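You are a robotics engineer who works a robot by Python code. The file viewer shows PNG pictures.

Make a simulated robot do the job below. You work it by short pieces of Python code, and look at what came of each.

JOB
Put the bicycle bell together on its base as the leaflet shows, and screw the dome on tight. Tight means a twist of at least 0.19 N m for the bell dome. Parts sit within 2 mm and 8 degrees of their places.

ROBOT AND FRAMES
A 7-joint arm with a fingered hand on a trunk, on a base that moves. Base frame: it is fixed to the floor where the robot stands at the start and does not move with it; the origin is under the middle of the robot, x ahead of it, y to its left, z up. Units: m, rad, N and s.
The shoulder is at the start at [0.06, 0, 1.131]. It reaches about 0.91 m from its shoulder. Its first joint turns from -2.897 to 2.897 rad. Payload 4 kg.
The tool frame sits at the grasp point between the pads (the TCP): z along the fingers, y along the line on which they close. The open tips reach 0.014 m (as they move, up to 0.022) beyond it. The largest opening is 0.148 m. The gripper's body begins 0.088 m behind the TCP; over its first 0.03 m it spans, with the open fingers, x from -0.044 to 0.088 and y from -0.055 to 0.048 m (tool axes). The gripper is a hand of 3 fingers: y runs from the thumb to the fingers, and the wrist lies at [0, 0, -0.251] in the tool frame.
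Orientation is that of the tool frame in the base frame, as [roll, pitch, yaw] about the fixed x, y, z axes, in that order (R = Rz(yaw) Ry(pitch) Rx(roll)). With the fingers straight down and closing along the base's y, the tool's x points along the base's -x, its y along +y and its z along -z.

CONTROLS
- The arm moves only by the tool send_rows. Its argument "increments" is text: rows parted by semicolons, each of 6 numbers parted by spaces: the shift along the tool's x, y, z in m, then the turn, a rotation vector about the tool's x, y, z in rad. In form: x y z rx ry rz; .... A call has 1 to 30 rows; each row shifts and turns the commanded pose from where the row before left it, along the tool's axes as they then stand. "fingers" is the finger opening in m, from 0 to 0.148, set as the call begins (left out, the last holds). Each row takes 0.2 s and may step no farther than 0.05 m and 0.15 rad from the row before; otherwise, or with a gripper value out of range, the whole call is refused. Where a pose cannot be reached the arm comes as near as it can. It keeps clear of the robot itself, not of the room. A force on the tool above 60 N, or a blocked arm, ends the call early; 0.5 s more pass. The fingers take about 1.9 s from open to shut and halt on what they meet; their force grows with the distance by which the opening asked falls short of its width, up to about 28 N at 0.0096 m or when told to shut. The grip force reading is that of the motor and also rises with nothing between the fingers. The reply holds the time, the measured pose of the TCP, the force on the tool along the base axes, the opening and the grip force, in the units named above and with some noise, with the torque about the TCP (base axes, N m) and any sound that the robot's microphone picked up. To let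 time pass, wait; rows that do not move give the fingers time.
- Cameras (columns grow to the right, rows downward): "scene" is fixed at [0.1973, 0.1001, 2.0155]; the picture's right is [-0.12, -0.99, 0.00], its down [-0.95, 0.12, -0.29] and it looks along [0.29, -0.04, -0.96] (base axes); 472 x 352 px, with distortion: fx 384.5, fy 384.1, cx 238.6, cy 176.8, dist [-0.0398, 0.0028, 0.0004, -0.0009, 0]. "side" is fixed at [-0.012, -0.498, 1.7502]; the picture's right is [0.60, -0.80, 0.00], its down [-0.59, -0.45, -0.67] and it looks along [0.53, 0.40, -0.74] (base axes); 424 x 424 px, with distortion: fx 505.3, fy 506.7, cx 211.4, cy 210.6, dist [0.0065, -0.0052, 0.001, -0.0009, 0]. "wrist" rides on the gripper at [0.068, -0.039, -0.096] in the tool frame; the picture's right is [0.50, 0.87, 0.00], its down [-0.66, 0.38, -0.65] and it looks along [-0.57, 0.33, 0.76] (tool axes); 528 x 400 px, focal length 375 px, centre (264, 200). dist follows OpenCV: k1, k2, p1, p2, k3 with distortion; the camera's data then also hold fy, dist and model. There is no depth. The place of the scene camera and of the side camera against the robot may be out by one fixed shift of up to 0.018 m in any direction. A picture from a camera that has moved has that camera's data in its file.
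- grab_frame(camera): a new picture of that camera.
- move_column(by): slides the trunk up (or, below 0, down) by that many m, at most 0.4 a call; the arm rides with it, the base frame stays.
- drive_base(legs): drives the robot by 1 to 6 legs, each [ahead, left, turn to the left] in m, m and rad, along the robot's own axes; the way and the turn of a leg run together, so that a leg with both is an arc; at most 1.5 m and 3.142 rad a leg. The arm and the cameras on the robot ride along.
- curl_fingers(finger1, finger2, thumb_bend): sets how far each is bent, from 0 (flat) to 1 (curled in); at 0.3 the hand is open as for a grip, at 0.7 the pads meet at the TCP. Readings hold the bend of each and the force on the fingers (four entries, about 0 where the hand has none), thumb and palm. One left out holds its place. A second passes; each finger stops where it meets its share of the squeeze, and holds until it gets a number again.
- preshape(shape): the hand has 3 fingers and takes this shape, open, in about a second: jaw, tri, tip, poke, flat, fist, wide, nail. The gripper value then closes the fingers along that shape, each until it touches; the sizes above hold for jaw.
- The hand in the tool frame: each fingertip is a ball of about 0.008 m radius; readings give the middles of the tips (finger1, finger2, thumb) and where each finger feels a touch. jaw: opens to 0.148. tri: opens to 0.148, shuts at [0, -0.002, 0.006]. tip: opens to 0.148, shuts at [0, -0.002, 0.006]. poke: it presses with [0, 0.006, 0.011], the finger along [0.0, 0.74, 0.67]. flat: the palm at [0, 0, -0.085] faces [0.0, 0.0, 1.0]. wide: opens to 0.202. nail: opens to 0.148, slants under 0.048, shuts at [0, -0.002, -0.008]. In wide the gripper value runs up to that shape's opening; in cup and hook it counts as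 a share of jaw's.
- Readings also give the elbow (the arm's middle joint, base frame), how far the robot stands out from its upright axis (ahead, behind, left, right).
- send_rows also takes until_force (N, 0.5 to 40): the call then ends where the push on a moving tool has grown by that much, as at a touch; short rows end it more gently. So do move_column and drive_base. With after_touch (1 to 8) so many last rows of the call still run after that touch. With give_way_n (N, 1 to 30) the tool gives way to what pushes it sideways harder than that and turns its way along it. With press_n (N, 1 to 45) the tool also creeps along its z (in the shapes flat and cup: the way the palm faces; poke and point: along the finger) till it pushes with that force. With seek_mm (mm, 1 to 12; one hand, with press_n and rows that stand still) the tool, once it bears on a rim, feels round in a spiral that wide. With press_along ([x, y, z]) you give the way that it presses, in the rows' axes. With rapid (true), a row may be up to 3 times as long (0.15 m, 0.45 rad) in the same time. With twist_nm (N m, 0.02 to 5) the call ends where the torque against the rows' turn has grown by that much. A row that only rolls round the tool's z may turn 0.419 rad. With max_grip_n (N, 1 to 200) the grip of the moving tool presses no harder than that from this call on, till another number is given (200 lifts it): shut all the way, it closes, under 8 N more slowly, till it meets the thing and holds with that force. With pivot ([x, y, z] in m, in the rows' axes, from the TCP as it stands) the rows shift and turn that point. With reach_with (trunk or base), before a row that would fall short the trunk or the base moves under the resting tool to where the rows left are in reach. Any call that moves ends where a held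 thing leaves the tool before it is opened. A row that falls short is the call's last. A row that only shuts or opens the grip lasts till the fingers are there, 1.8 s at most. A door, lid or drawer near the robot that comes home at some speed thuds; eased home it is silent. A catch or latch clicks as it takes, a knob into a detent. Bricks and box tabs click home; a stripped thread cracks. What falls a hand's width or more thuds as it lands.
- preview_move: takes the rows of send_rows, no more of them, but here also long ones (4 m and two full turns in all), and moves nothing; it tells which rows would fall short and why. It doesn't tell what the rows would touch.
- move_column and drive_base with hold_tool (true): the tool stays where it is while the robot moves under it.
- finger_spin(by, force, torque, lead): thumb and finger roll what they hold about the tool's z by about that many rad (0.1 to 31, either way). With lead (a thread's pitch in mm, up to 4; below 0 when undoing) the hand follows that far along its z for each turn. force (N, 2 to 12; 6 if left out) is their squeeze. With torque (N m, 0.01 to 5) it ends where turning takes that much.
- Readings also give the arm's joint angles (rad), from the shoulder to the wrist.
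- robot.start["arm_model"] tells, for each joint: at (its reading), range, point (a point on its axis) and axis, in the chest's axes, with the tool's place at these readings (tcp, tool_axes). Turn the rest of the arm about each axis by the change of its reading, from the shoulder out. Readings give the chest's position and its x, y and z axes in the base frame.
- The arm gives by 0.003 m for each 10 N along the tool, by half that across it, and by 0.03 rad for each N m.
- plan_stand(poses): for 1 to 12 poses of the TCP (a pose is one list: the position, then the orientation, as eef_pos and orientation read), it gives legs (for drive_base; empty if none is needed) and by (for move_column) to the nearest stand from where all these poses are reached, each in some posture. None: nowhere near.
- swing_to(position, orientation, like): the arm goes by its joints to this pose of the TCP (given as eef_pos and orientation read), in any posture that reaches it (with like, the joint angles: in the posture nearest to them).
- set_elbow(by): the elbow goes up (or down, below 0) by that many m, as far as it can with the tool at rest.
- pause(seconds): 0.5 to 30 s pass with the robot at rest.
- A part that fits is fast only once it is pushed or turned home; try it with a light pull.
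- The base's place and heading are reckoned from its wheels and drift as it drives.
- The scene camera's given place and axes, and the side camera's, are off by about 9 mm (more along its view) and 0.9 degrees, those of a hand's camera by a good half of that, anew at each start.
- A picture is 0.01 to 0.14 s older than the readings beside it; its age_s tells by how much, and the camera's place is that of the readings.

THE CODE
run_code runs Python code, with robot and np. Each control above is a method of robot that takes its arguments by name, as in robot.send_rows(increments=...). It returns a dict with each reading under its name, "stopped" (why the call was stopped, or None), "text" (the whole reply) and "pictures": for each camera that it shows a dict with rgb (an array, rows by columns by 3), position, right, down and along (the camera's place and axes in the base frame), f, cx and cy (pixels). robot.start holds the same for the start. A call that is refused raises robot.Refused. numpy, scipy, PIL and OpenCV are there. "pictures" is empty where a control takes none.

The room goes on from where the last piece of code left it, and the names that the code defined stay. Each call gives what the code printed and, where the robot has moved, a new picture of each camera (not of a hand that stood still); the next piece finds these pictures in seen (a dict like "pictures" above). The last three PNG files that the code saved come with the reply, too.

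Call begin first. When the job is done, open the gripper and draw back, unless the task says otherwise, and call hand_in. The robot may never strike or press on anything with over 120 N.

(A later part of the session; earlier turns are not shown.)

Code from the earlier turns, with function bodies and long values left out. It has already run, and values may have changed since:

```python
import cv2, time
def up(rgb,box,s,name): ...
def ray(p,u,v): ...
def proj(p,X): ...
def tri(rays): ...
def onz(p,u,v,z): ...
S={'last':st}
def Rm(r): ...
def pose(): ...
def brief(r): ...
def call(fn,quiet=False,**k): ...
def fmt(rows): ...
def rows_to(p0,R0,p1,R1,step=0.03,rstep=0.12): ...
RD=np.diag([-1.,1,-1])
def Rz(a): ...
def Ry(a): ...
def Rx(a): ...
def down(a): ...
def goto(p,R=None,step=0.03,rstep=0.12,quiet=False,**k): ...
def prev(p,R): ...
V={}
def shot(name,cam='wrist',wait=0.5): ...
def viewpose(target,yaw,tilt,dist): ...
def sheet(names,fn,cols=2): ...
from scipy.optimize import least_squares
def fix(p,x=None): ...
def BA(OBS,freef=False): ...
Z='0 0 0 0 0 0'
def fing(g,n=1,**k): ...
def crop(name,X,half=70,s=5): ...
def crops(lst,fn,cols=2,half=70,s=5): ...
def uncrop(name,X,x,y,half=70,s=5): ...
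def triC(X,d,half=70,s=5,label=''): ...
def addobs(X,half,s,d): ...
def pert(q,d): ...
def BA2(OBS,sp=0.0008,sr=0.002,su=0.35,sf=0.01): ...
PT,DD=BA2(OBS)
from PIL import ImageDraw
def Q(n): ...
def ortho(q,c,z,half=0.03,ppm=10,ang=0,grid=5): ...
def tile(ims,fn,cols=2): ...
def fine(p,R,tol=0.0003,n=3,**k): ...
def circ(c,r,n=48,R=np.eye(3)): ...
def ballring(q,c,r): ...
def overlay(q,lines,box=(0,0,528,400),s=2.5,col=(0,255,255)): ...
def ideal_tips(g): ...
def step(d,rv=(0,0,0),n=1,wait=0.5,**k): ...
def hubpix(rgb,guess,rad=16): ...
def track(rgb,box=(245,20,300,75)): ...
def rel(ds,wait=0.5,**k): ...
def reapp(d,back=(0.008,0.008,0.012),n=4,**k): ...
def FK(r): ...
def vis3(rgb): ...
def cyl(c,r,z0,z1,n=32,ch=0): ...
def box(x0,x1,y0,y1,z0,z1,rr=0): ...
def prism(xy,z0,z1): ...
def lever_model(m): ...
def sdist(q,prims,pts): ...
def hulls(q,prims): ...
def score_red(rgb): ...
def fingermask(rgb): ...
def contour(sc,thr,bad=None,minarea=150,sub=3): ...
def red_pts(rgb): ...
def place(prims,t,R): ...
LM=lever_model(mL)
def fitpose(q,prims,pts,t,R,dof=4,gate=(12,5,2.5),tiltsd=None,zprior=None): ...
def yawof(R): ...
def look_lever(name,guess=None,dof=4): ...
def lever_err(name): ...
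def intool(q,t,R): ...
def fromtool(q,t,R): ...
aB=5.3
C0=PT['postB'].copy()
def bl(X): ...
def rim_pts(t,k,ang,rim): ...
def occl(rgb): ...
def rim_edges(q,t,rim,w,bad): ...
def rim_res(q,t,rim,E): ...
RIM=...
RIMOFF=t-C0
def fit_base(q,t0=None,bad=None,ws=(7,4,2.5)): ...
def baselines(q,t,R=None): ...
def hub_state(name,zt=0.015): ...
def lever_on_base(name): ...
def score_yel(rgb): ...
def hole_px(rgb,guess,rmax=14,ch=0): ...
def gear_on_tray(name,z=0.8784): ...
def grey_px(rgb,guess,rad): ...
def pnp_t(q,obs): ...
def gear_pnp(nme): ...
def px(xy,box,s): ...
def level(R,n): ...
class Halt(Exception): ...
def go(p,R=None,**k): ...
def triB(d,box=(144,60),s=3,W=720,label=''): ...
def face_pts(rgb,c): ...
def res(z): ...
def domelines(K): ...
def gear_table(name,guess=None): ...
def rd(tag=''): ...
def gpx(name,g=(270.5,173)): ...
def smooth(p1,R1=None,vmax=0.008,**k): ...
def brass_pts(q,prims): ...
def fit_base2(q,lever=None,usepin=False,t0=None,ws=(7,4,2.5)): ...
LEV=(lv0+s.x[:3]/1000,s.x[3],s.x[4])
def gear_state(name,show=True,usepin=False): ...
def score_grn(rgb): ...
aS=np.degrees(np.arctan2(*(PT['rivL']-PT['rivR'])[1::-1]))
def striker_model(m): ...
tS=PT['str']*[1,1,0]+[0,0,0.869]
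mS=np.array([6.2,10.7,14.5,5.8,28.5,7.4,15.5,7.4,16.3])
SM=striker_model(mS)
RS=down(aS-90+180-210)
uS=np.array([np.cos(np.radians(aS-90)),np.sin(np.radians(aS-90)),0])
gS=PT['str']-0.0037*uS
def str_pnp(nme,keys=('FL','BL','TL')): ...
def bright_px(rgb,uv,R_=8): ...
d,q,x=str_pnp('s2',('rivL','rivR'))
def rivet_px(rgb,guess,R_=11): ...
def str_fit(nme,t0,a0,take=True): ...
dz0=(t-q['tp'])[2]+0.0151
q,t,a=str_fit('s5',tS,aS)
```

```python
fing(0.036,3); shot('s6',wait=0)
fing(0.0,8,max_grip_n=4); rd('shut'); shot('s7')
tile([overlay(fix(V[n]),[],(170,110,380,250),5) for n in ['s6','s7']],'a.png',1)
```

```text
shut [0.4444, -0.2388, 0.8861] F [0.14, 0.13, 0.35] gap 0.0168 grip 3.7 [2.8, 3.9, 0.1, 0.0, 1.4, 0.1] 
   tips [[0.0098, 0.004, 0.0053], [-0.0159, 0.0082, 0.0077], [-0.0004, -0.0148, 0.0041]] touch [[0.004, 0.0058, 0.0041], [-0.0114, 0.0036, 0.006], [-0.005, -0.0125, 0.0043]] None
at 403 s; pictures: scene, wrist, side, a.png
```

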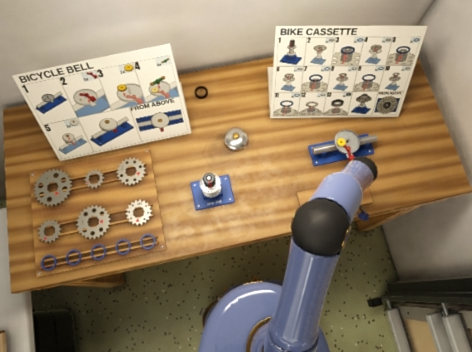

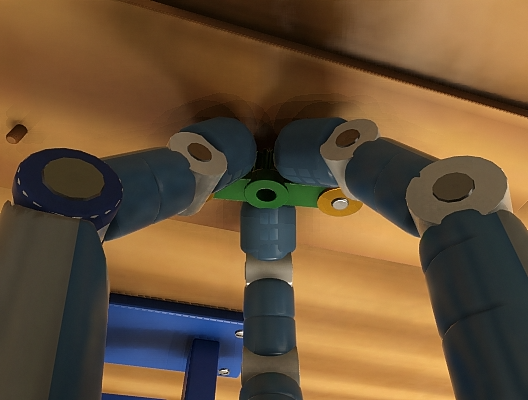

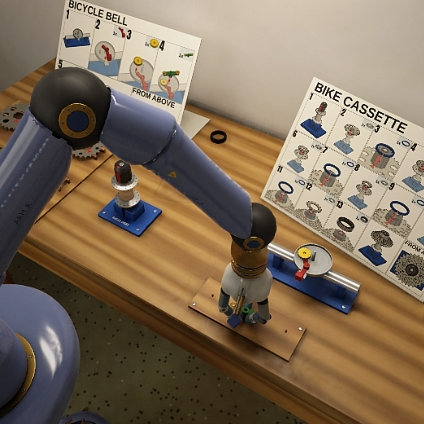

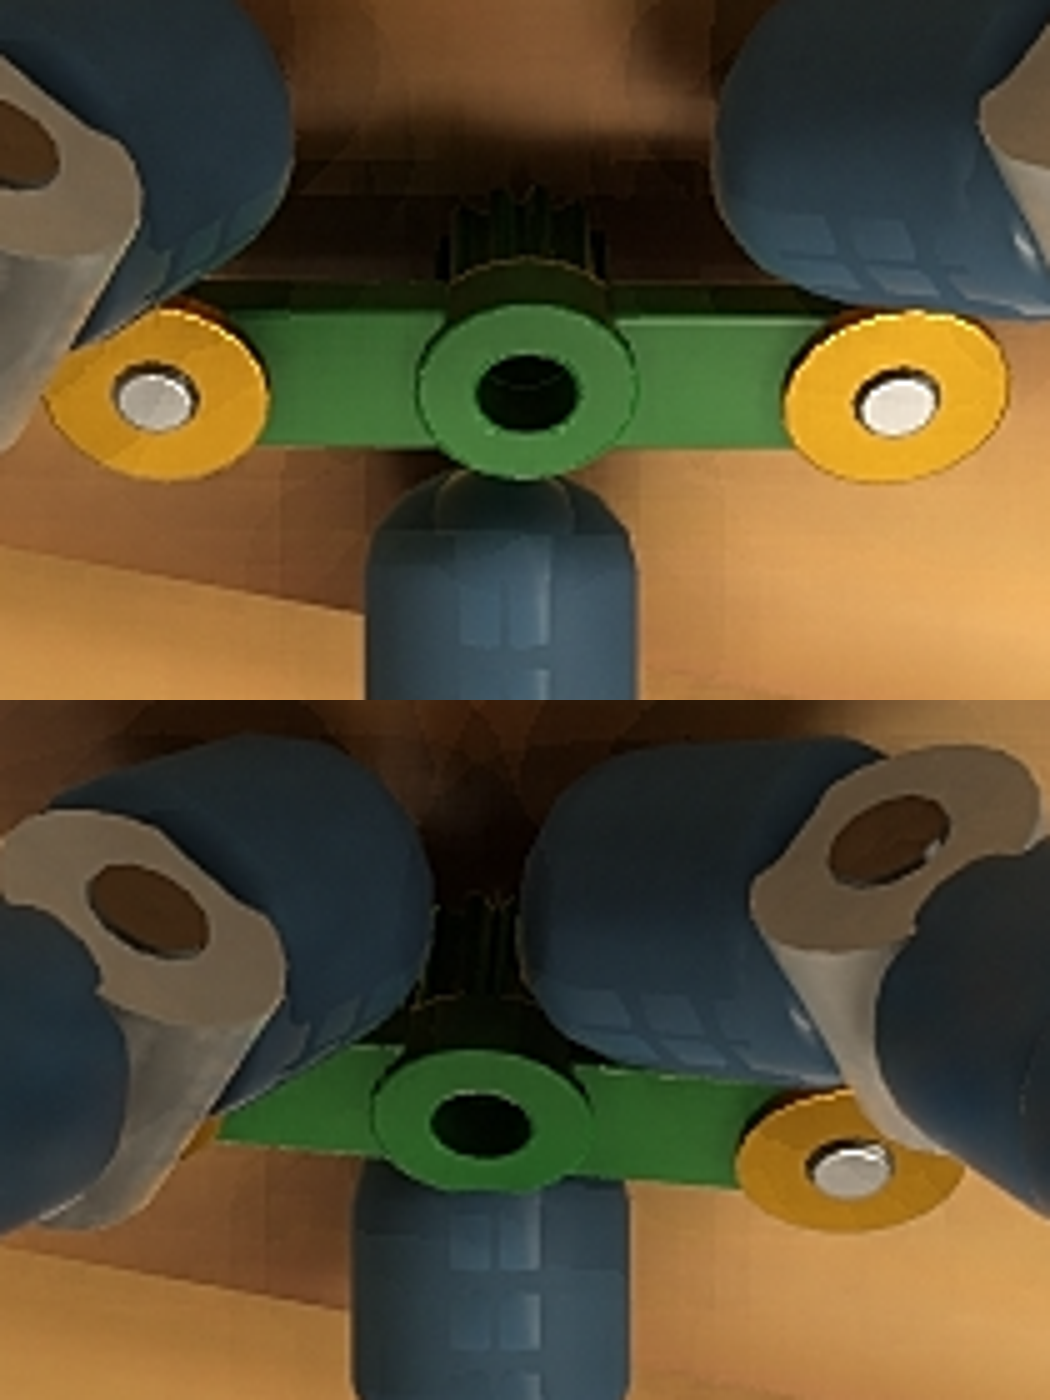

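```python
fing(0.026,3); fing(0.046,3); rd('open')
q,t,a=str_fit('s8',tS,aS-4)
overlay(q,hulls(q,place(SM,t,Rz(a))),(170,110,380,250),5).save('a.png')
```

```text
open [0.4444, -0.2388, 0.8861] F [-0.09, 0.03, -0.07] gap 0.0453 grip 0.0 [0.0, 0.0, 0.0, 0.0, 0.1, 0.0] 
   tips [[0.0265, 0.0153, 0.0059], [-0.0268, 0.0146, 0.0061], [0.0002, -0.0309, 0.0069]] touch None None
s8 px [348.6 191.4 200.  189.5 274.5 188.4] foot-tcp [  3.08   2.1  -17.98] yaw 110.0 [ 0.01  0.01  0.01  0.01 -0.03 -0.02] [-0.12, 0.5, 0.06]
at 406 s; pictures: scene, wrist, side, a.png
```

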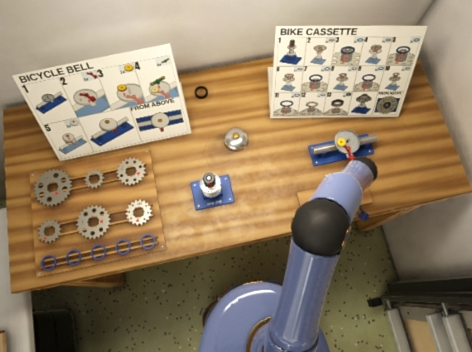

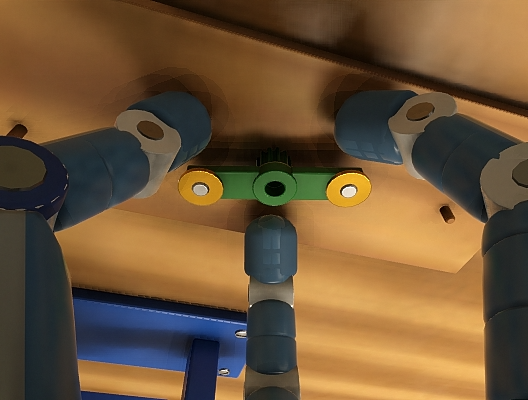

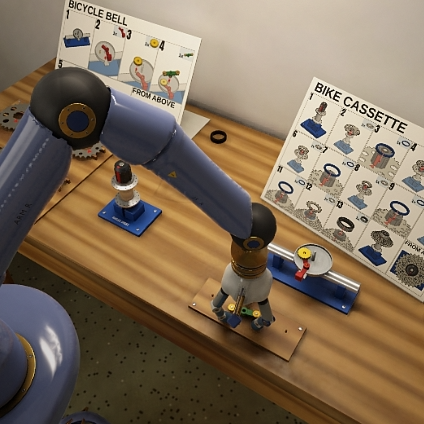

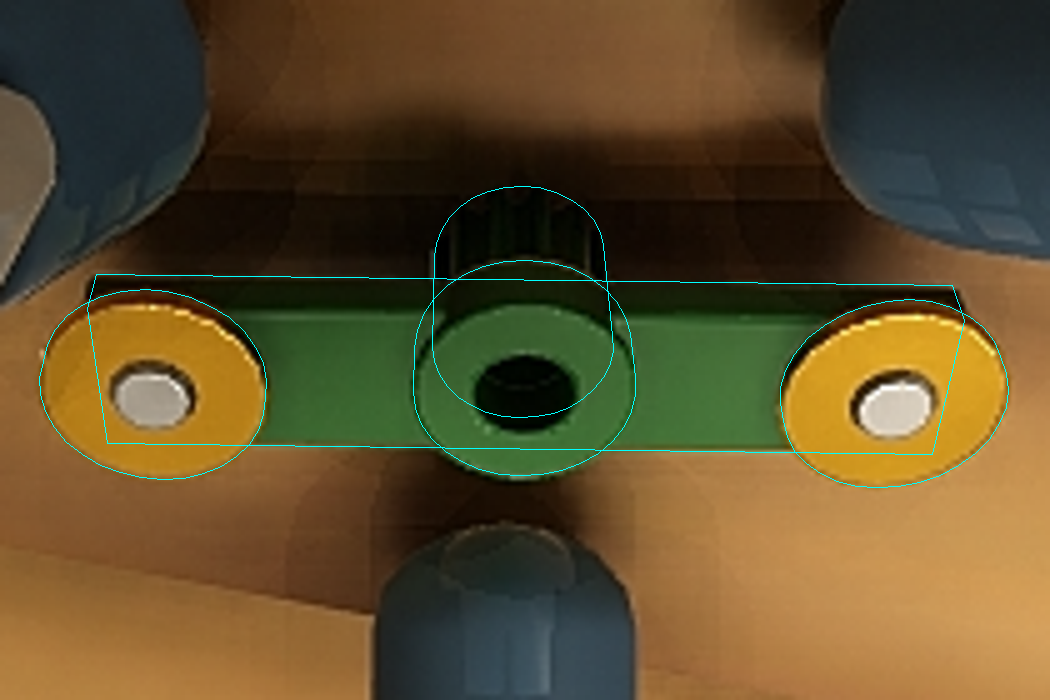

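```python
step([0,0,0.03],n=4)
def tipr():
    T_=np.array(S['last']['fingertips']); return np.round(np.hypot(T_[:,0],T_[:,1])*1000,1),np.round(T_[:,2]*1000,1)
for b in [(0.58,0.58,0.58),(0.61,0.61,0.61),(0.63,0.63,0.63),(0.645,0.63,0.645),(0.655,0.63,0.655),(0.655,0.66,0.655),(0.60,0.60,0.60)]:
    r=call('curl_fingers',quiet=True,finger1=b[0],finger2=b[1],thumb_bend=b[2]); print(b,r['bend'],tipr(),r['finger forces'],r['stopped'])
print(r['text'])
```

```text
(0.58, 0.58, 0.58) [0.57, 0.57, 0.57] (array([31.6, 32.7, 32.1]), array([6.5, 5.4, 5.4])) [0.0, 0.0, 0.1, 0.1, 0.0, 0.0] None
(0.61, 0.61, 0.61) [0.61, 0.61, 0.62] (array([25. , 25.5, 24.8]), array([5.6, 5.6, 7.4])) [0.0, 0.0, 0.0, 0.0, 0.1, 0.0] None
(0.63, 0.63, 0.63) [0.63, 0.63, 0.62] (array([20. , 22.1, 20.6]), array([5.9, 5.4, 6.1])) [0.0, 0.0, 0.0, 0.0, 0.0, 0.0] None
(0.645, 0.63, 0.645) [0.64, 0.63, 0.63] (array([19.4, 21.2, 19.3]), array([6.3, 5.9, 5.9])) [0.0, 0.0, 0.0, 0.0, 0.1, 0.0] None
(0.655, 0.63, 0.655) [0.65, 0.63, 0.64] (array([17.9, 21.2, 16.8]), array([7. , 5.9, 6.9])) [0.1, 0.0, 0.1, 0.1, 0.0, 0.0] None
(0.655, 0.66, 0.655) [0.65, 0.65, 0.65] (array([17.9, 18.4, 16.8]), array([7. , 6.9, 6.9])) [0.0, 0.1, 0.0, 0.1, 0.0, 0.1] None
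(0.6, 0.6, 0.6) [0.62, 0.62, 0.61] (array([22.2, 21.8, 24.9]), array([5.8, 5.7, 6. ])) [0.0, 0.0, 0.0, 0.0, 0.0, 0.0] None
time: 415.2
eef_pos: [0.445, -0.2394, 0.9164]
orientation: [-3.141, -0.001, 2.976]
ft_force: [0.3, 0.7, 1.1]
mean force: [-0.14, -0.02, -0.02]
ft_torque: [0.01, -0.03, 0.0]
finger_gap: 0.0254
finger_force: 0.1
shape: fingers
bend: [0.62, 0.62, 0.61]
finger forces: [0.0, 0.0, 0.0, 0.0, 0.0, 0.0]
fingertips: [[0.019, 0.0114, 0.0058], [-0.0186, 0.0113, 0.0057], [-0.0003, -0.0249, 0.006]]
joint angles: [0.176, 0.644, -0.489, 1.855, 0.426, 0.749, -2.307]
elbow: [0.2793, -0.0592, 1.3816]
trunk travel left (down, up): [-0.566, 0.024]
robot x, y, heading: [0.0, 0.0044, -0.001]
stands out: [0.508, 0.285, 0.326, 0.307]
chest position: [-0.0004, 0.0011, 1.1317]
chest axes: [[1.0, 0.0, -0.0001], [0.0, 1.0, 0.0], [0.0001, 0.0, 1.0]]
at 415 s; pictures: scene, wrist, side
```

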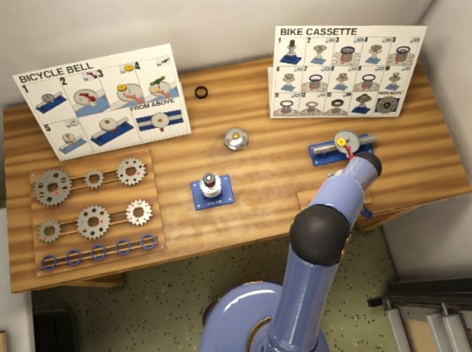

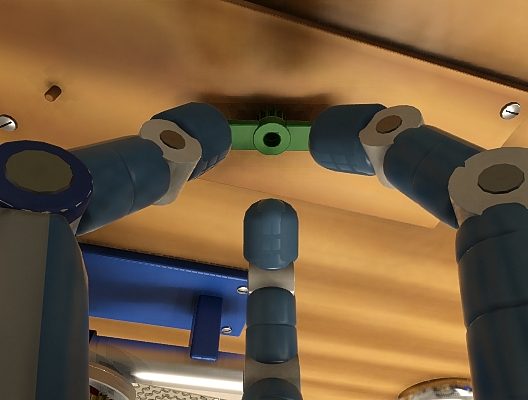

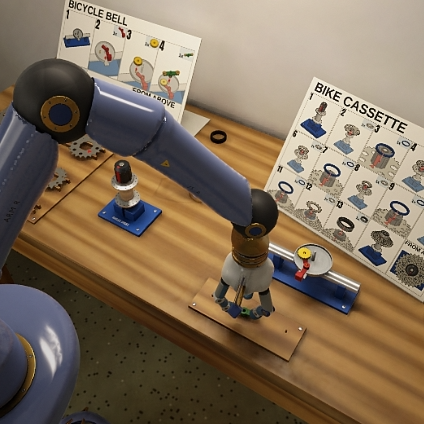

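```python
def curl(f1=None,f2=None,th=None,wait=0.5):
    k={}
    if f1 is not None:k['finger1']=f1
    if f2 is not None:k['finger2']=f2
    if th is not None:k['thumb_bend']=th
    r=call('curl_fingers',quiet=True,**k)
    if wait: r=call('pause',quiet=True,seconds=wait)
    print('curl',k,r['bend'],tipr(),r['finger forces'],r.get('touch'),r.get('mean force'),r['stopped'])
curl(0.575,0.575,0.575)
step([0,0,-0.022],n=5,until_force=2)
def str_servo(n):
    q,t,a=str_fit(n,tS,aS); d=t-0.0036*uS+[0,0,0.0181]-q['tp']; print('   to go',np.round(d*1000,1)); return d
d=str_servo('s9'); step(d,n=4,until_force=2); d=str_servo('s10')
for i in range(3):
    if np.abs(d[:2]).max()<0.0007 and abs(d[2])<0.0005: break
    step(d*0.9,n=1); d=str_servo('s10')
curl(0.62,0.62,0.62); shot('s11',wait=0)
curl(0.636,0.634,0.636); shot('s12',wait=0)
tile([overlay(fix(V[n]),[],(170,110,380,250),5) for n in ['s11','s12']],'a.png',1)
```

```text
curl {'finger1': 0.575, 'finger2': 0.575, 'thumb_bend': 0.575} [0.57, 0.57, 0.57] (array([31.8, 32.2, 32. ]), array([5.7, 5.9, 6. ])) [0.0, 0.0, 0.1, 0.0, 0.0, 0.0] None [-0.08, -0.03, -0.37] None
s9 px [344.3 176.6 204.2 174.7 274.5 173.9] foot-tcp [  3.91   2.67 -27.28] yaw 109.9 [ 0.05  0.05  0.05  0.03 -0.1  -0.08] [0.09, 0.5, -0.33]
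   to go [ 0.5  1.4 -9.2]
s10 px [345.8 192.7 195.2 190.9 270.7 189.7] foot-tcp [  2.93   0.64 -16.49] yaw 110.0 [ 0.02  0.02  0.02  0.02 -0.04 -0.04] [-0.04, -0.34, -0.32]
   to go [-0.4 -0.6  1.6]
s10 px [346.8 190.2 198.4 188.2 273.3 187.1] foot-tcp [  3.09   1.57 -18.39] yaw 109.8 [ 0.17  0.02  0.17 -0.03 -0.34  0.01] [-0.38, -0.2, 0.02]
   to go [-0.3  0.3 -0.3]
curl {'finger1': 0.62, 'finger2': 0.62, 'thumb_bend': 0.62} [0.62, 0.62, 0.62] (array([23.5, 22.7, 23.4]), array([5.9, 6.4, 6.6])) [0.0, 0.0, 0.0, 0.0, 0.1, 0.1] None [-0.11, -0.19, 0.06] None
curl {'finger1': 0.636, 'finger2': 0.634, 'thumb_bend': 0.636} [0.63, 0.63, 0.63] (array([21.4, 20.9, 20.8]), array([5.1, 6.3, 6.2])) [0.1, 0.0, 0.1, 0.0, 0.0, 0.0] None [0.1, -0.22, -0.35] None
at 426 s; pictures: scene, wrist, side, a.png
```

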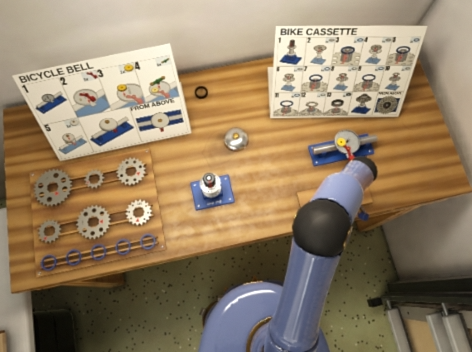

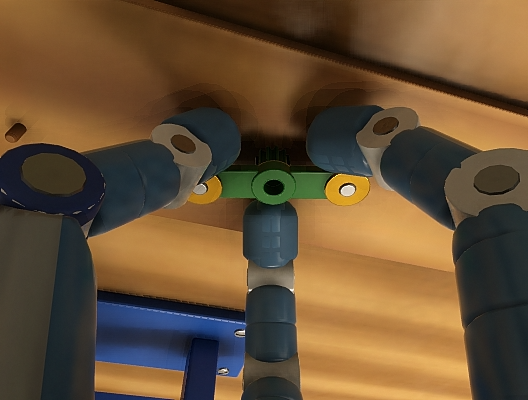

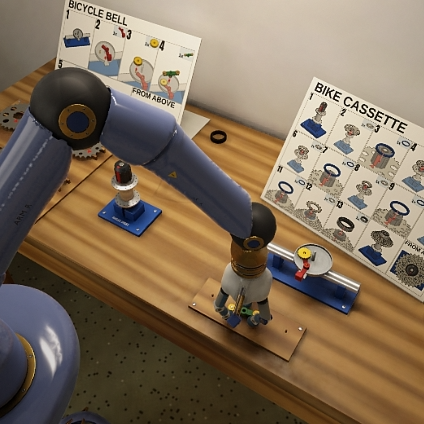

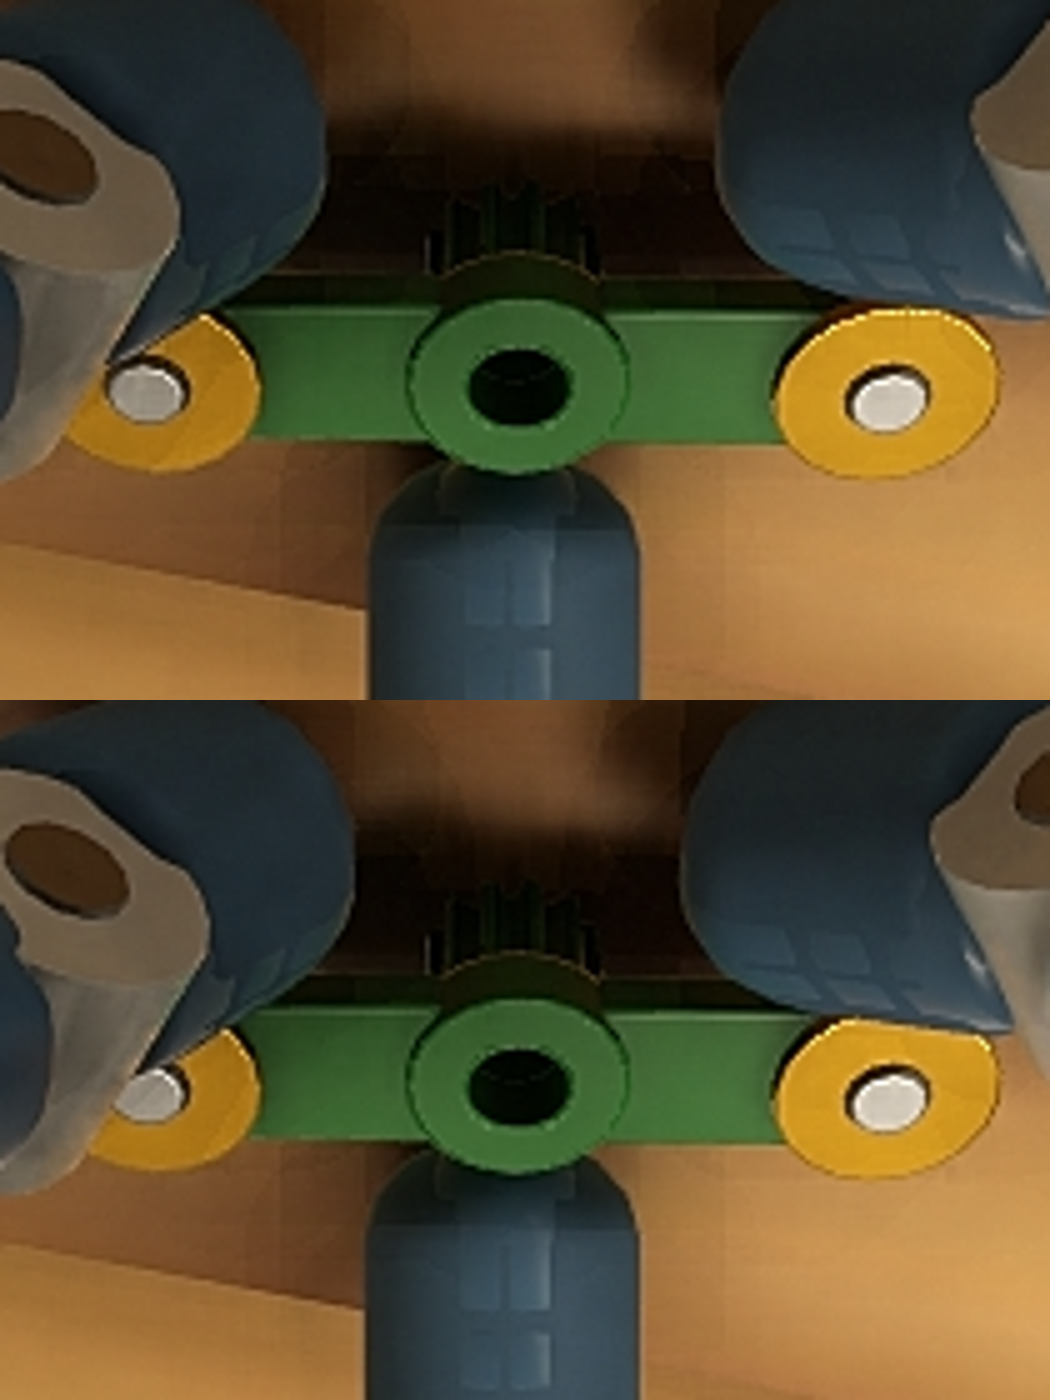

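```python
curl(0.652,0.645,0.652); shot('s13',wait=0); print(hole_px(V['s13']['rgb'],(273,187),ch=1))
curl(f2=0.665); shot('s14',wait=0); print(hole_px(V['s14']['rgb'],(273,187),ch=1))
tile([overlay(fix(V[n]),[],(170,110,380,250),5) for n in ['s13','s14']],'a.png',1)
```

```text
curl {'finger1': 0.652, 'finger2': 0.645, 'thumb_bend': 0.652} [0.65, 0.64, 0.64] (array([18.6, 18.8, 18.3]), array([5.1, 6.7, 5.8])) [0.4, 0.7, 0.0, 0.1, 0.2, 0.0] [[0.0083, 0.0135, 0.006], [-0.01, 0.0066, 0.0061], None] [-0.39, 0.36, 0.21] None
(array([273.2161, 188.5355]), (15.51279354095459, 20.278146743774414))
curl {'finger2': 0.665} [0.64, 0.64, 0.67] (array([17.8, 18.4, 15.2]), array([7.3, 6.6, 7.1])) [0.6, 1.1, 0.0, 0.0, 0.9, 0.1] [[0.0092, 0.0128, 0.0074], [-0.0111, 0.0076, 0.0072], [-0.0059, -0.0137, 0.0068]] [0.22, -0.7, 1.35] None
(array([274.0662, 188.0862]), (15.281765937805176, 20.394426345825195))
at 429 s; pictures: scene, wrist, side, a.png
```

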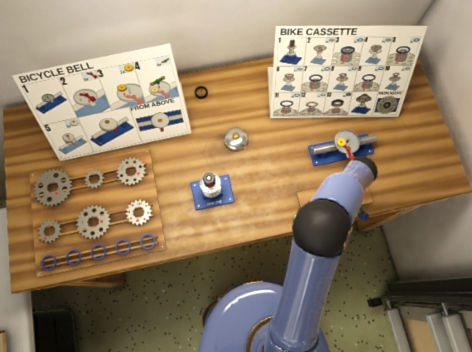

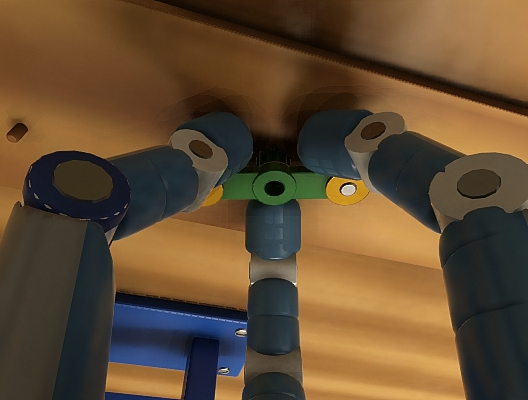

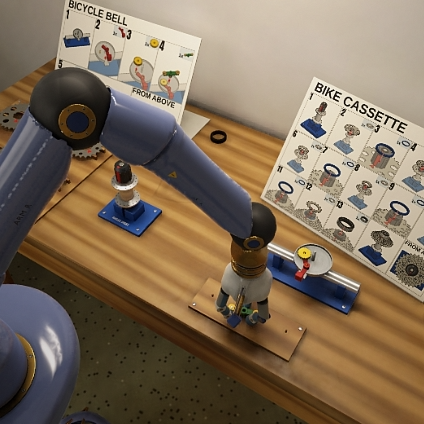

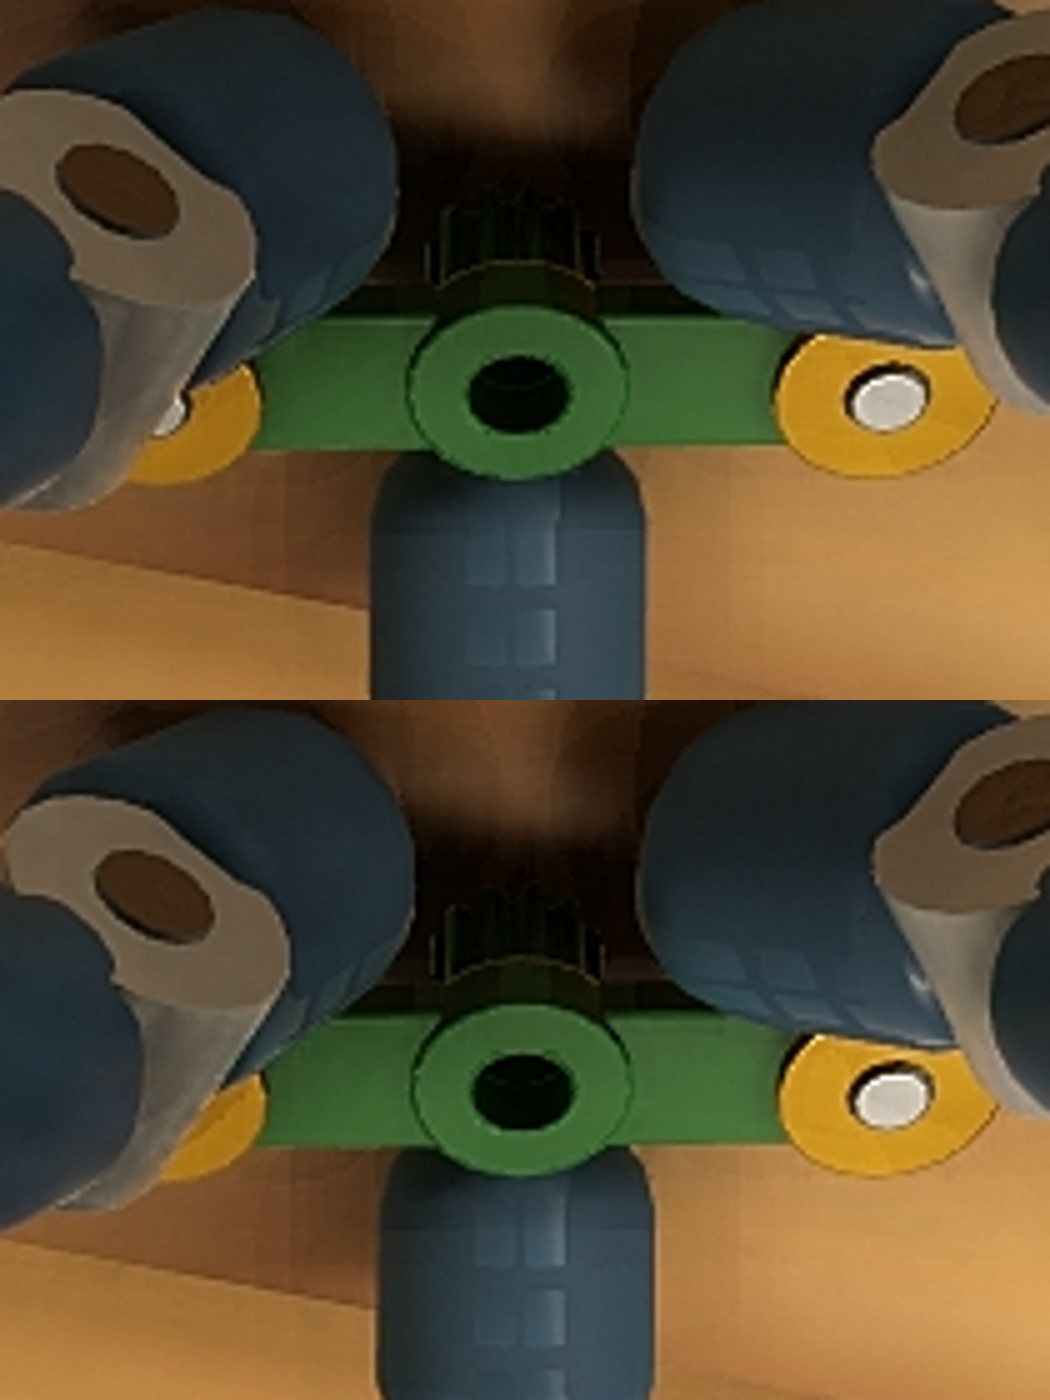

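```python
def spx(name):
    shot(name,wait=0); rgb=V[name]['rgb']; c,ax=hole_px(rgb,(274,188),ch=1); print('   ',name,'hole',np.round(c,2),np.round(ax,1),round(ax[0]/ax[1],3),'rivet',np.round(rivet_px(rgb,c+[74,1.5]),2)); return c
call('send_rows',quiet=True,increments=Z,max_grip_n=8); print(S['last']['shape'],S['last']['finger forces'])
curl(f2=0.665); spx('s15')
step([0,0,0.003],n=2); rd('lift'); spx('s16')
call('pause',quiet=True,seconds=6); rd('wait'); spx('s17')
tile([overlay(fix(V[n]),[],(170,110,380,250),5) for n in ['s15','s17']],'a.png',1)
```

```text
fingers [1.5, 3.0, 0.0, 0.1, 1.5, 0.1]
curl {'finger2': 0.665} [0.65, 0.64, 0.66] (array([18.2, 18.3, 17. ]), array([5.6, 7.1, 7. ])) [2.3, 3.7, 0.0, 0.0, 2.1, 0.1] [[0.0094, 0.0131, 0.0063], [-0.0096, 0.0068, 0.0068], [-0.0058, -0.0125, 0.0074]] [-0.04, -0.79, 0.44] None
    s15 hole [273.93 188.04] [15.4 20.5] 0.749 rivet [347.71 190.97]
lift [0.4447, -0.2397, 0.8895] F [0.02, -0.39, 0.12] gap 0.0151 grip 3.9 [2.0, 3.6, 0.1, 0.0, 2.0, 0.0] 
   tips [[0.0144, 0.0104, 0.0063], [-0.0154, 0.0098, 0.0071], [0.0003, -0.017, 0.007]] touch [[0.0081, 0.0133, 0.0066], [-0.0097, 0.0054, 0.0074], [-0.0061, -0.014, 0.0071]] None
    s16 hole [273.45 187.93] [15.4 20.5] 0.75 rivet [347.05 191.05]
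wait [0.4447, -0.2397, 0.8895] F [0.01, -0.71, -0.1] gap 0.015 grip 4.0 [1.9, 3.7, 0.0, 0.0, 2.1, 0.0] 
   tips [[0.0144, 0.0104, 0.0063], [-0.0154, 0.0098, 0.0071], [0.0003, -0.017, 0.007]] touch [[0.0092, 0.0121, 0.0056], [-0.0105, 0.0065, 0.007], [-0.0062, -0.0143, 0.0069]] None
    s17 hole [273.44 187.94] [15.4 20.5] 0.751 rivet [347.02 191.05]
at 439 s; pictures: scene, wrist, side, a.png
```

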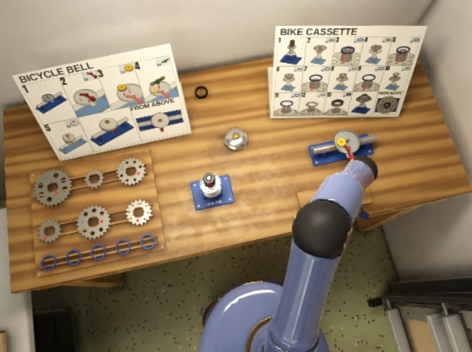

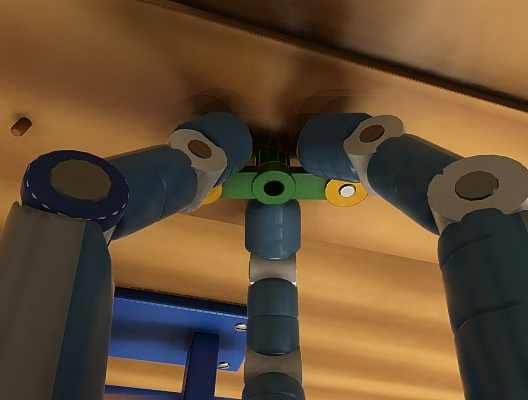

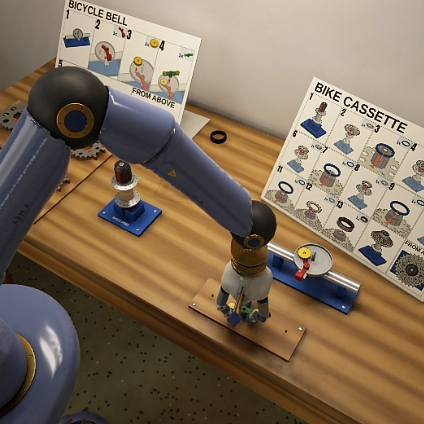

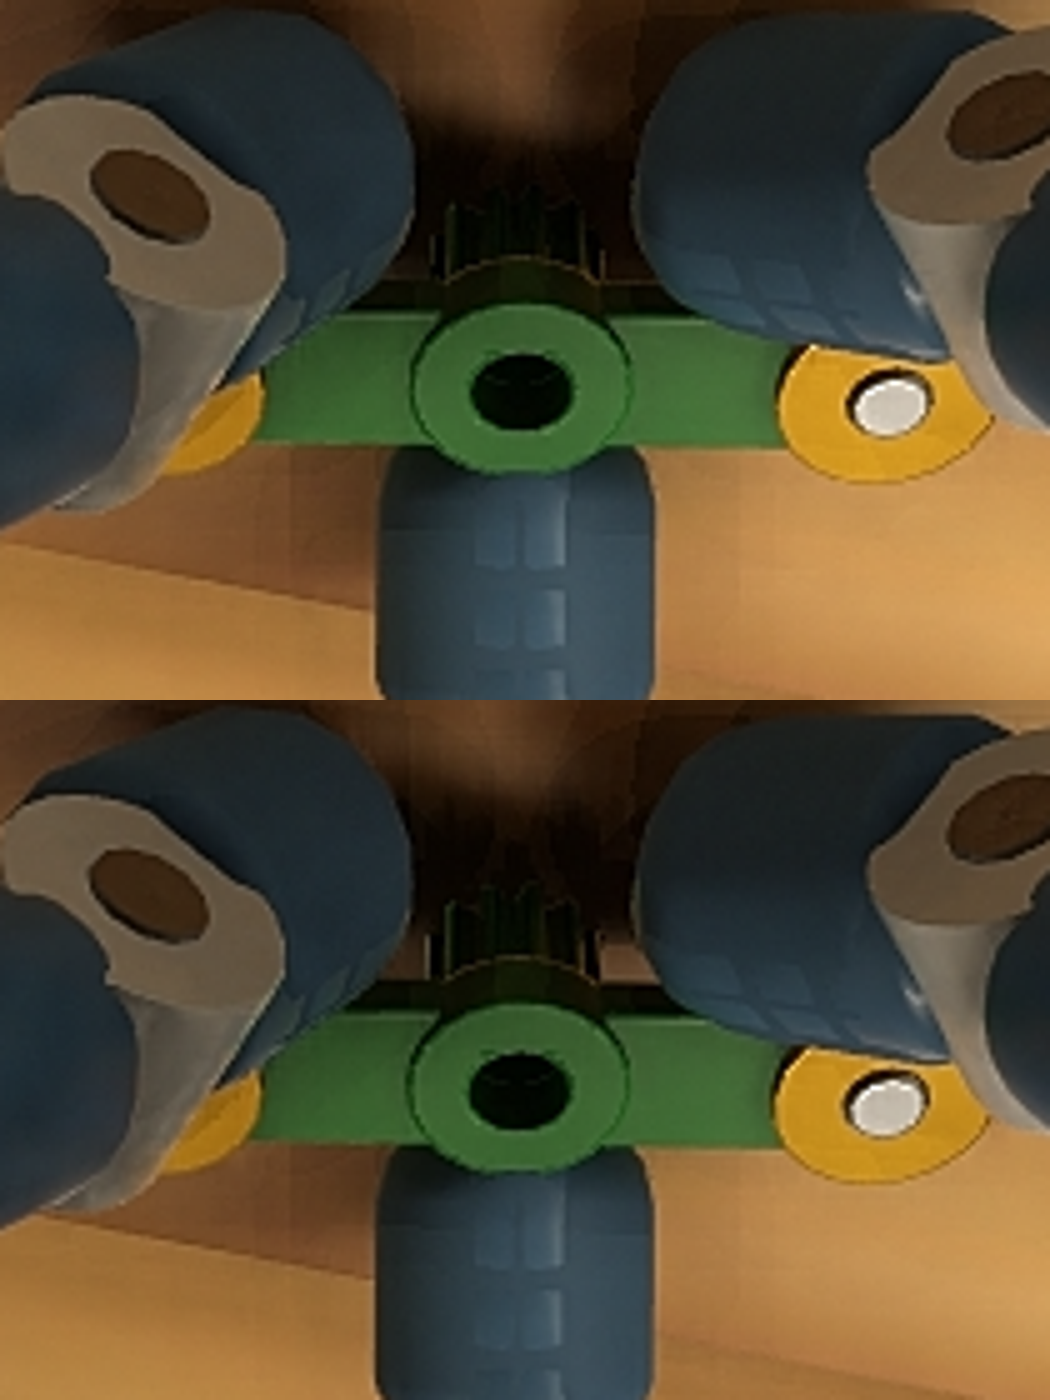

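```python
q=fix(V['s17']); o,dv=ray(q,273.44,187.94); HS=q['tR'].T@(o-q['tp']); dv=q['tR'].T@dv; HS=HS+dv*((0.0183-0.0156)-HS[2])/dv[2]; print(HS)
aHS=109.0-yawof(q['tR']@RD.T)
step([0,0,0.012],n=6); spx('x'); rd()
RSb=down(aB+90-aHS)
smooth([0.47,-0.25,0.985],RSb); spx('x')
tg=C0+[0,0,0.0277+0.012+0.0156]-RSb@HS; print(tg)
smooth(tg,RSb); spx('x'); rd()
def str_state(name,show=True):
    shot(name); q=fix(V[name]); tb,e,E=fit_base2(q,LEV)
    c,ax=hole_px(q['rgb'],(273.5,188),ch=1); o,dv=ray(q,*c); zo=(q['tR'].T@(o-q['tp']))[2]
    top=o+dv*(HS[2]-zo)/(q['tR'].T@dv)[2]; bot=top-[0,0,0.0156]; err=bot-tb
    rv=onz(q,*rivet_px(q['rgb'],c+[74,3]),top[2]+0.0011); a=np.degrees(np.arctan2(*(rv-top)[1::-1]))
    print(name,'px',c,round(ax[0]/ax[1],3),'foot-floor',np.round(err*1000,2),'yaw',round(a-aB-90,1),'base off',np.round((tb-C0)*1000,1),round(e,2),len(E),'F',S['last'].get('mean force'),S['last']['finger forces'])
    if show:
        im=overlay(q,baselines(q,tb)+[(h,(255,255,0)) for h in hulls(q,place(LM,tb+LEV[0],Rz(LEV[1])))]+[(h,(255,128,255)) for h in hulls(q,place(SM[:1],bot,Rz(a)))],(130,10,410,290),4); d=ImageDraw.Draw(im)
        for x in (E[:,2:4]+.5-(130,10))*4: d.ellipse([x[0]-1,x[1]-1,x[0]+1,x[1]+1],fill=(255,0,255))
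        im.save('a.png')
    return err,q,tb
err,q,tb=str_state('si0')
```

```text
[-0.003   0.0023  0.0027]
    x hole [274.14 188.07] [15.4 20.4] 0.758 rivet [347.8  191.75]
 [0.4451, -0.24, 0.9024] F [0.0, -0.01, 0.12] gap 0.0151 grip 3.6 [2.1, 3.9, 0.0, 0.1, 1.8, 0.0] 
   tips [[0.0144, 0.0104, 0.0063], [-0.0154, 0.0098, 0.0071], [0.0003, -0.017, 0.007]] touch [[0.0095, 0.0134, 0.0069], [-0.0103, 0.0065, 0.0066], [-0.0061, -0.0131, 0.007]] None
t 443.9 pos [ 0.47   -0.248   0.9839] ori [-3.14  -0.004  2.745] F [0.1, 0.2, -0.3] T [-0.02, 0.03, -0.03] gap 0.0151 grip 4.1 stop None
    x hole [273.98 188.04] [15.4 20.3] 0.758 rivet [347.73 191.78]
[ 0.5951 -0.2961  0.989 ]
t 448.7 pos [ 0.5952 -0.296   0.989 ] ori [3.142 0.    2.738] F [0.2, 0.3, -0.3] T [0.0, -0.02, 0.0] gap 0.0151 grip 4.0 stop None
    x hole [273.82 188.11] [15.3 20.2] 0.755 rivet [347.68 191.8 ]
 [0.5952, -0.296, 0.989] F [0.2, 0.3, -0.3] gap 0.0151 grip 4.0 [2.0, 3.7, 0.1, 0.0, 1.9, 0.0] 
   tips [[0.0144, 0.0104, 0.0063], [-0.0154, 0.0098, 0.0071], [0.0003, -0.017, 0.007]] touch [[0.0085, 0.0134, 0.006], [-0.01, 0.0072, 0.0068], [-0.0062, -0.0129, 0.0072]] None
si0 px [273.8234 188.1066] 0.755 foot-floor [-1.09  0.05 41.35] yaw 0.2 base off [ 0.6  1.2 -0.4] 0.4 11 F [0.04, -0.13, -0.07] [2.1, 3.8, 0.0, 0.0, 1.9, 0.1]
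at 449 s; pictures: scene, wrist, side, a.png
```

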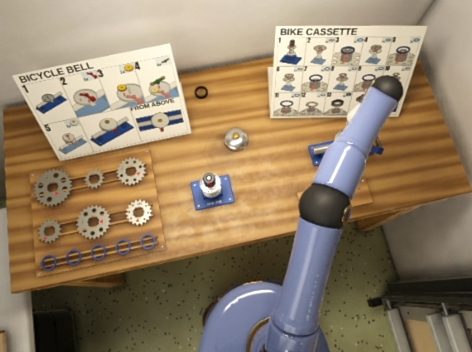

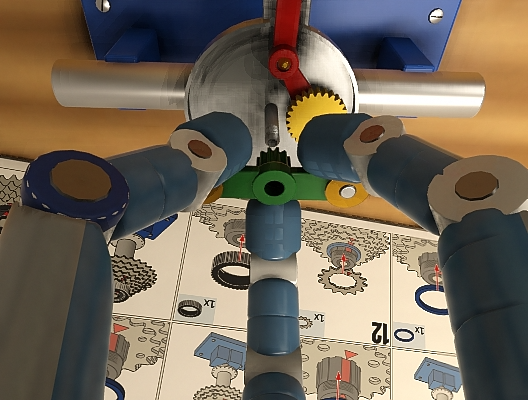

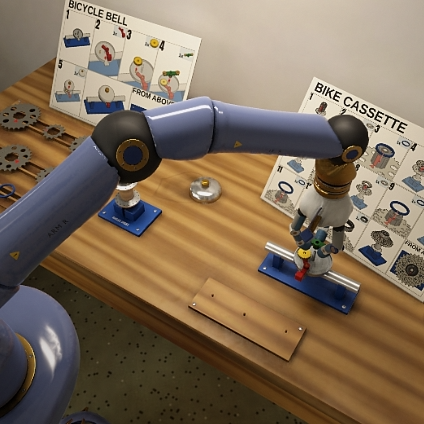

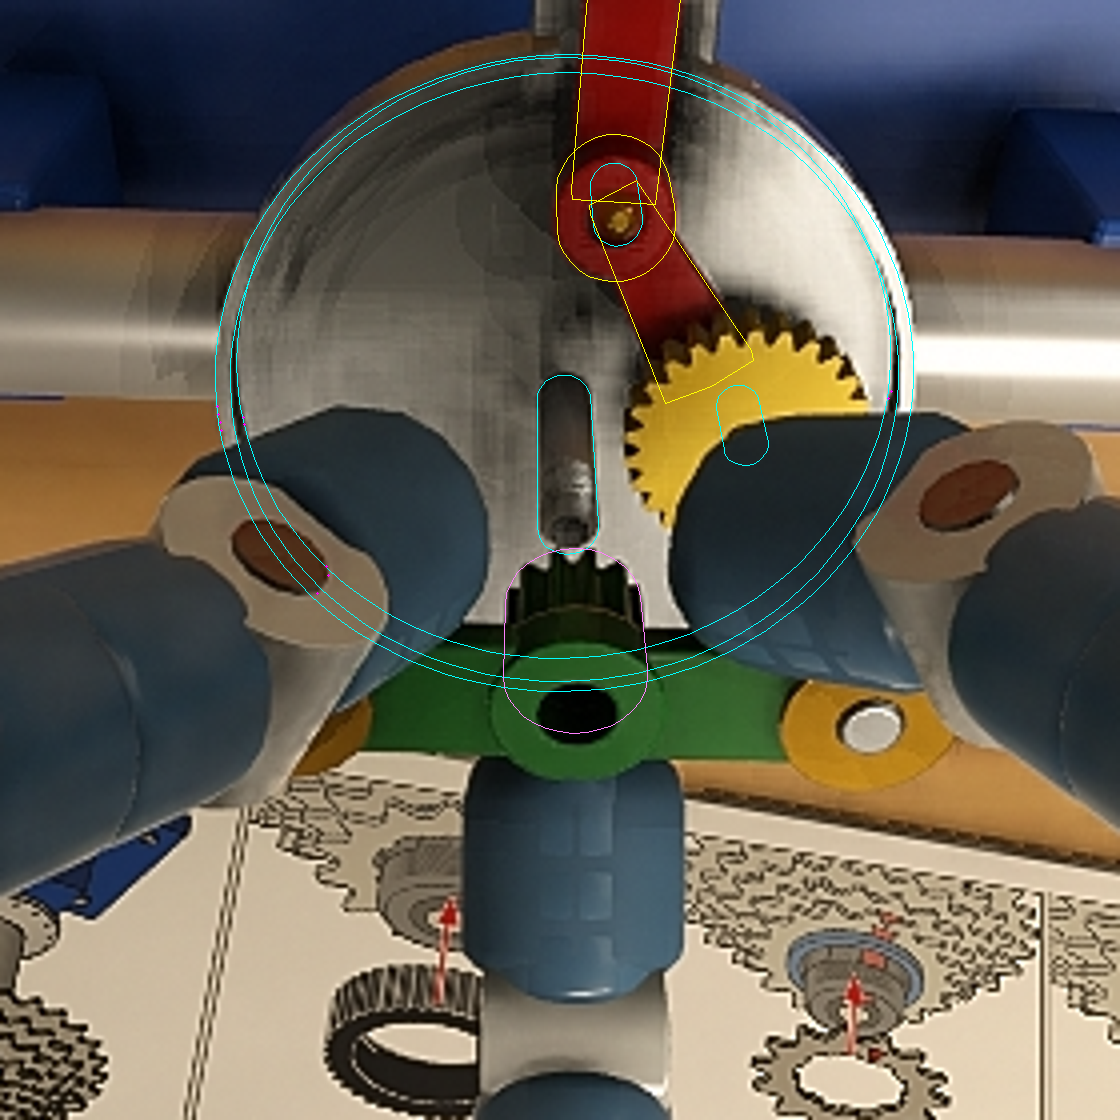

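```python
def screw_px(rgb,uv,R_=12):
    u,v=int(round(uv[0])),int(round(uv[1]))
    if u<R_ or v<R_ or u>527-R_ or v>399-R_: return None
    a=cv2.resize(rgb[v-R_:v+R_+1,u-R_:u+R_+1].astype(np.float32),None,fx=4,fy=4,interpolation=cv2.INTER_CUBIC)
    m=((a[...,0]+3)/(a[...,2]+3)>0.62).astype(np.uint8); m=cv2.morphologyEx(m,cv2.MORPH_CLOSE,np.ones((11,11)))
    n,lab,stt,cen=cv2.connectedComponentsWithStats(m)
    if n<2: return None
    k=1+np.argmin(np.linalg.norm(cen[1:]-R_*4,axis=1)-np.sqrt(stt[1:,4]))
    if not 60*16<stt[k,4]<260*16: return None
    return (cen[k]+.5)/4-.5+[u-R_,v-R_]
def fit_base3(q,lever=LEV):
    t,e,E=fit_base2(q,lever); rp=red_pts(q['rgb']); LP=rp[np.abs(sdist(q,place(LM,t+lever[0],Rz(lever[1])),rp))<2.5]
    sc={k:screw_px(q['rgb'],proj(q,PT[k]+t-C0)[0]) for k in('FL','FR')}; sc={k:v for k,v in sc.items() if v is not None}
    def res(z):
        tt=z/1000; e=[(z-C0*1000)*0.3,0.3*(sdist(q,place(LM,tt+lever[0],Rz(lever[1])),LP)-lever[2])]
        if len(E): e.append(rim_res(q,tt+RIMOFF,RIM,E)*0.5)
        for k,uv in sc.items(): e.append(2*(proj(q,PT[k]+tt-C0)[0]-uv))
        return np.concatenate(e)
    s=least_squares(res,t*1000,loss='soft_l1',f_scale=1,jac='3-point'); print('   screws',list(sc),np.round(s.fun[-2*len(sc):]/2,2) if sc else '','shift',np.round(s.x-t*1000,2))
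    return s.x/1000,e,E
import types
_fb=fit_base2
def str_state(name,show=True):
    shot(name); q=fix(V[name]); tb,e,E=fit_base3(q)
    c,ax=hole_px(q['rgb'],(273.5,188),ch=1); o,dv=ray(q,*c); zo=(q['tR'].T@(o-q['tp']))[2]
    top=o+dv*(HS[2]-zo)/(q['tR'].T@dv)[2]; bot=top-[0,0,0.0156]; err=bot-tb
    rv=onz(q,*rivet_px(q['rgb'],c+[74,3]),top[2]+0.0011); a=np.degrees(np.arctan2(*(rv-top)[1::-1]))
    print(name,'px',c,round(ax[0]/ax[1],3),'foot-floor',np.round(err*1000,2),'yaw',round(a-aB-90,1),'base off',np.round((tb-C0)*1000,1),round(e,2),len(E),'F',S['last'].get('mean force'),S['last']['finger forces'])
    if show:
        im=overlay(q,baselines(q,tb)+[(h,(255,255,0)) for h in hulls(q,place(LM,tb+LEV[0],Rz(LEV[1])))]+[(h,(255,128,255)) for h in hulls(q,place(SM[:1],bot,Rz(a)))],(170,30,380,230),5)
        im.save('a.png')
    return err,q,tb
err,q,tb=str_state('si1')
r=step(-err+[0,0,0.034],n=4,until_force=2); err,q,tb=str_state('si2')
r=step(-err+[0,0,0.030],n=3,until_force=2); err,q,tb=str_state('si3')
```

```text
screws []  shift [0.01 0.02 0.11]
si1 px [273.8235 188.1046] 0.756 foot-floor [-1.18  0.   41.34] yaw 0.2 base off [ 0.7  1.3 -0.4] 0.38 10 F [0.35, 0.14, 0.19] [2.0, 3.8, 0.0, 0.0, 1.9, 0.1]
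   screws []  shift [ 0.04  0.05 -0.16]
si2 px [273.8341 188.1073] 0.756 foot-floor [ 0.97 -1.53 34.67] yaw 0.3 base off [ 0.4 -0.5 -0.5] 0.38 8 F [-0.13, 0.01, 0.28] [2.0, 3.9, 0.1, 0.1, 1.9, 0.1]
   screws []  shift [ 0.05  0.02 -0.15]
si3 px [273.7839 188.1066] 0.757 foot-floor [ 1.04 -0.13 26.85] yaw 0.3 base off [-1.   0.4  2.4] 0.41 13 F [0.09, 0.06, -0.23] [2.1, 3.8, 0.0, 0.0, 1.9, 0.0]
at 454 s; pictures: scene, wrist, side, a.png
```

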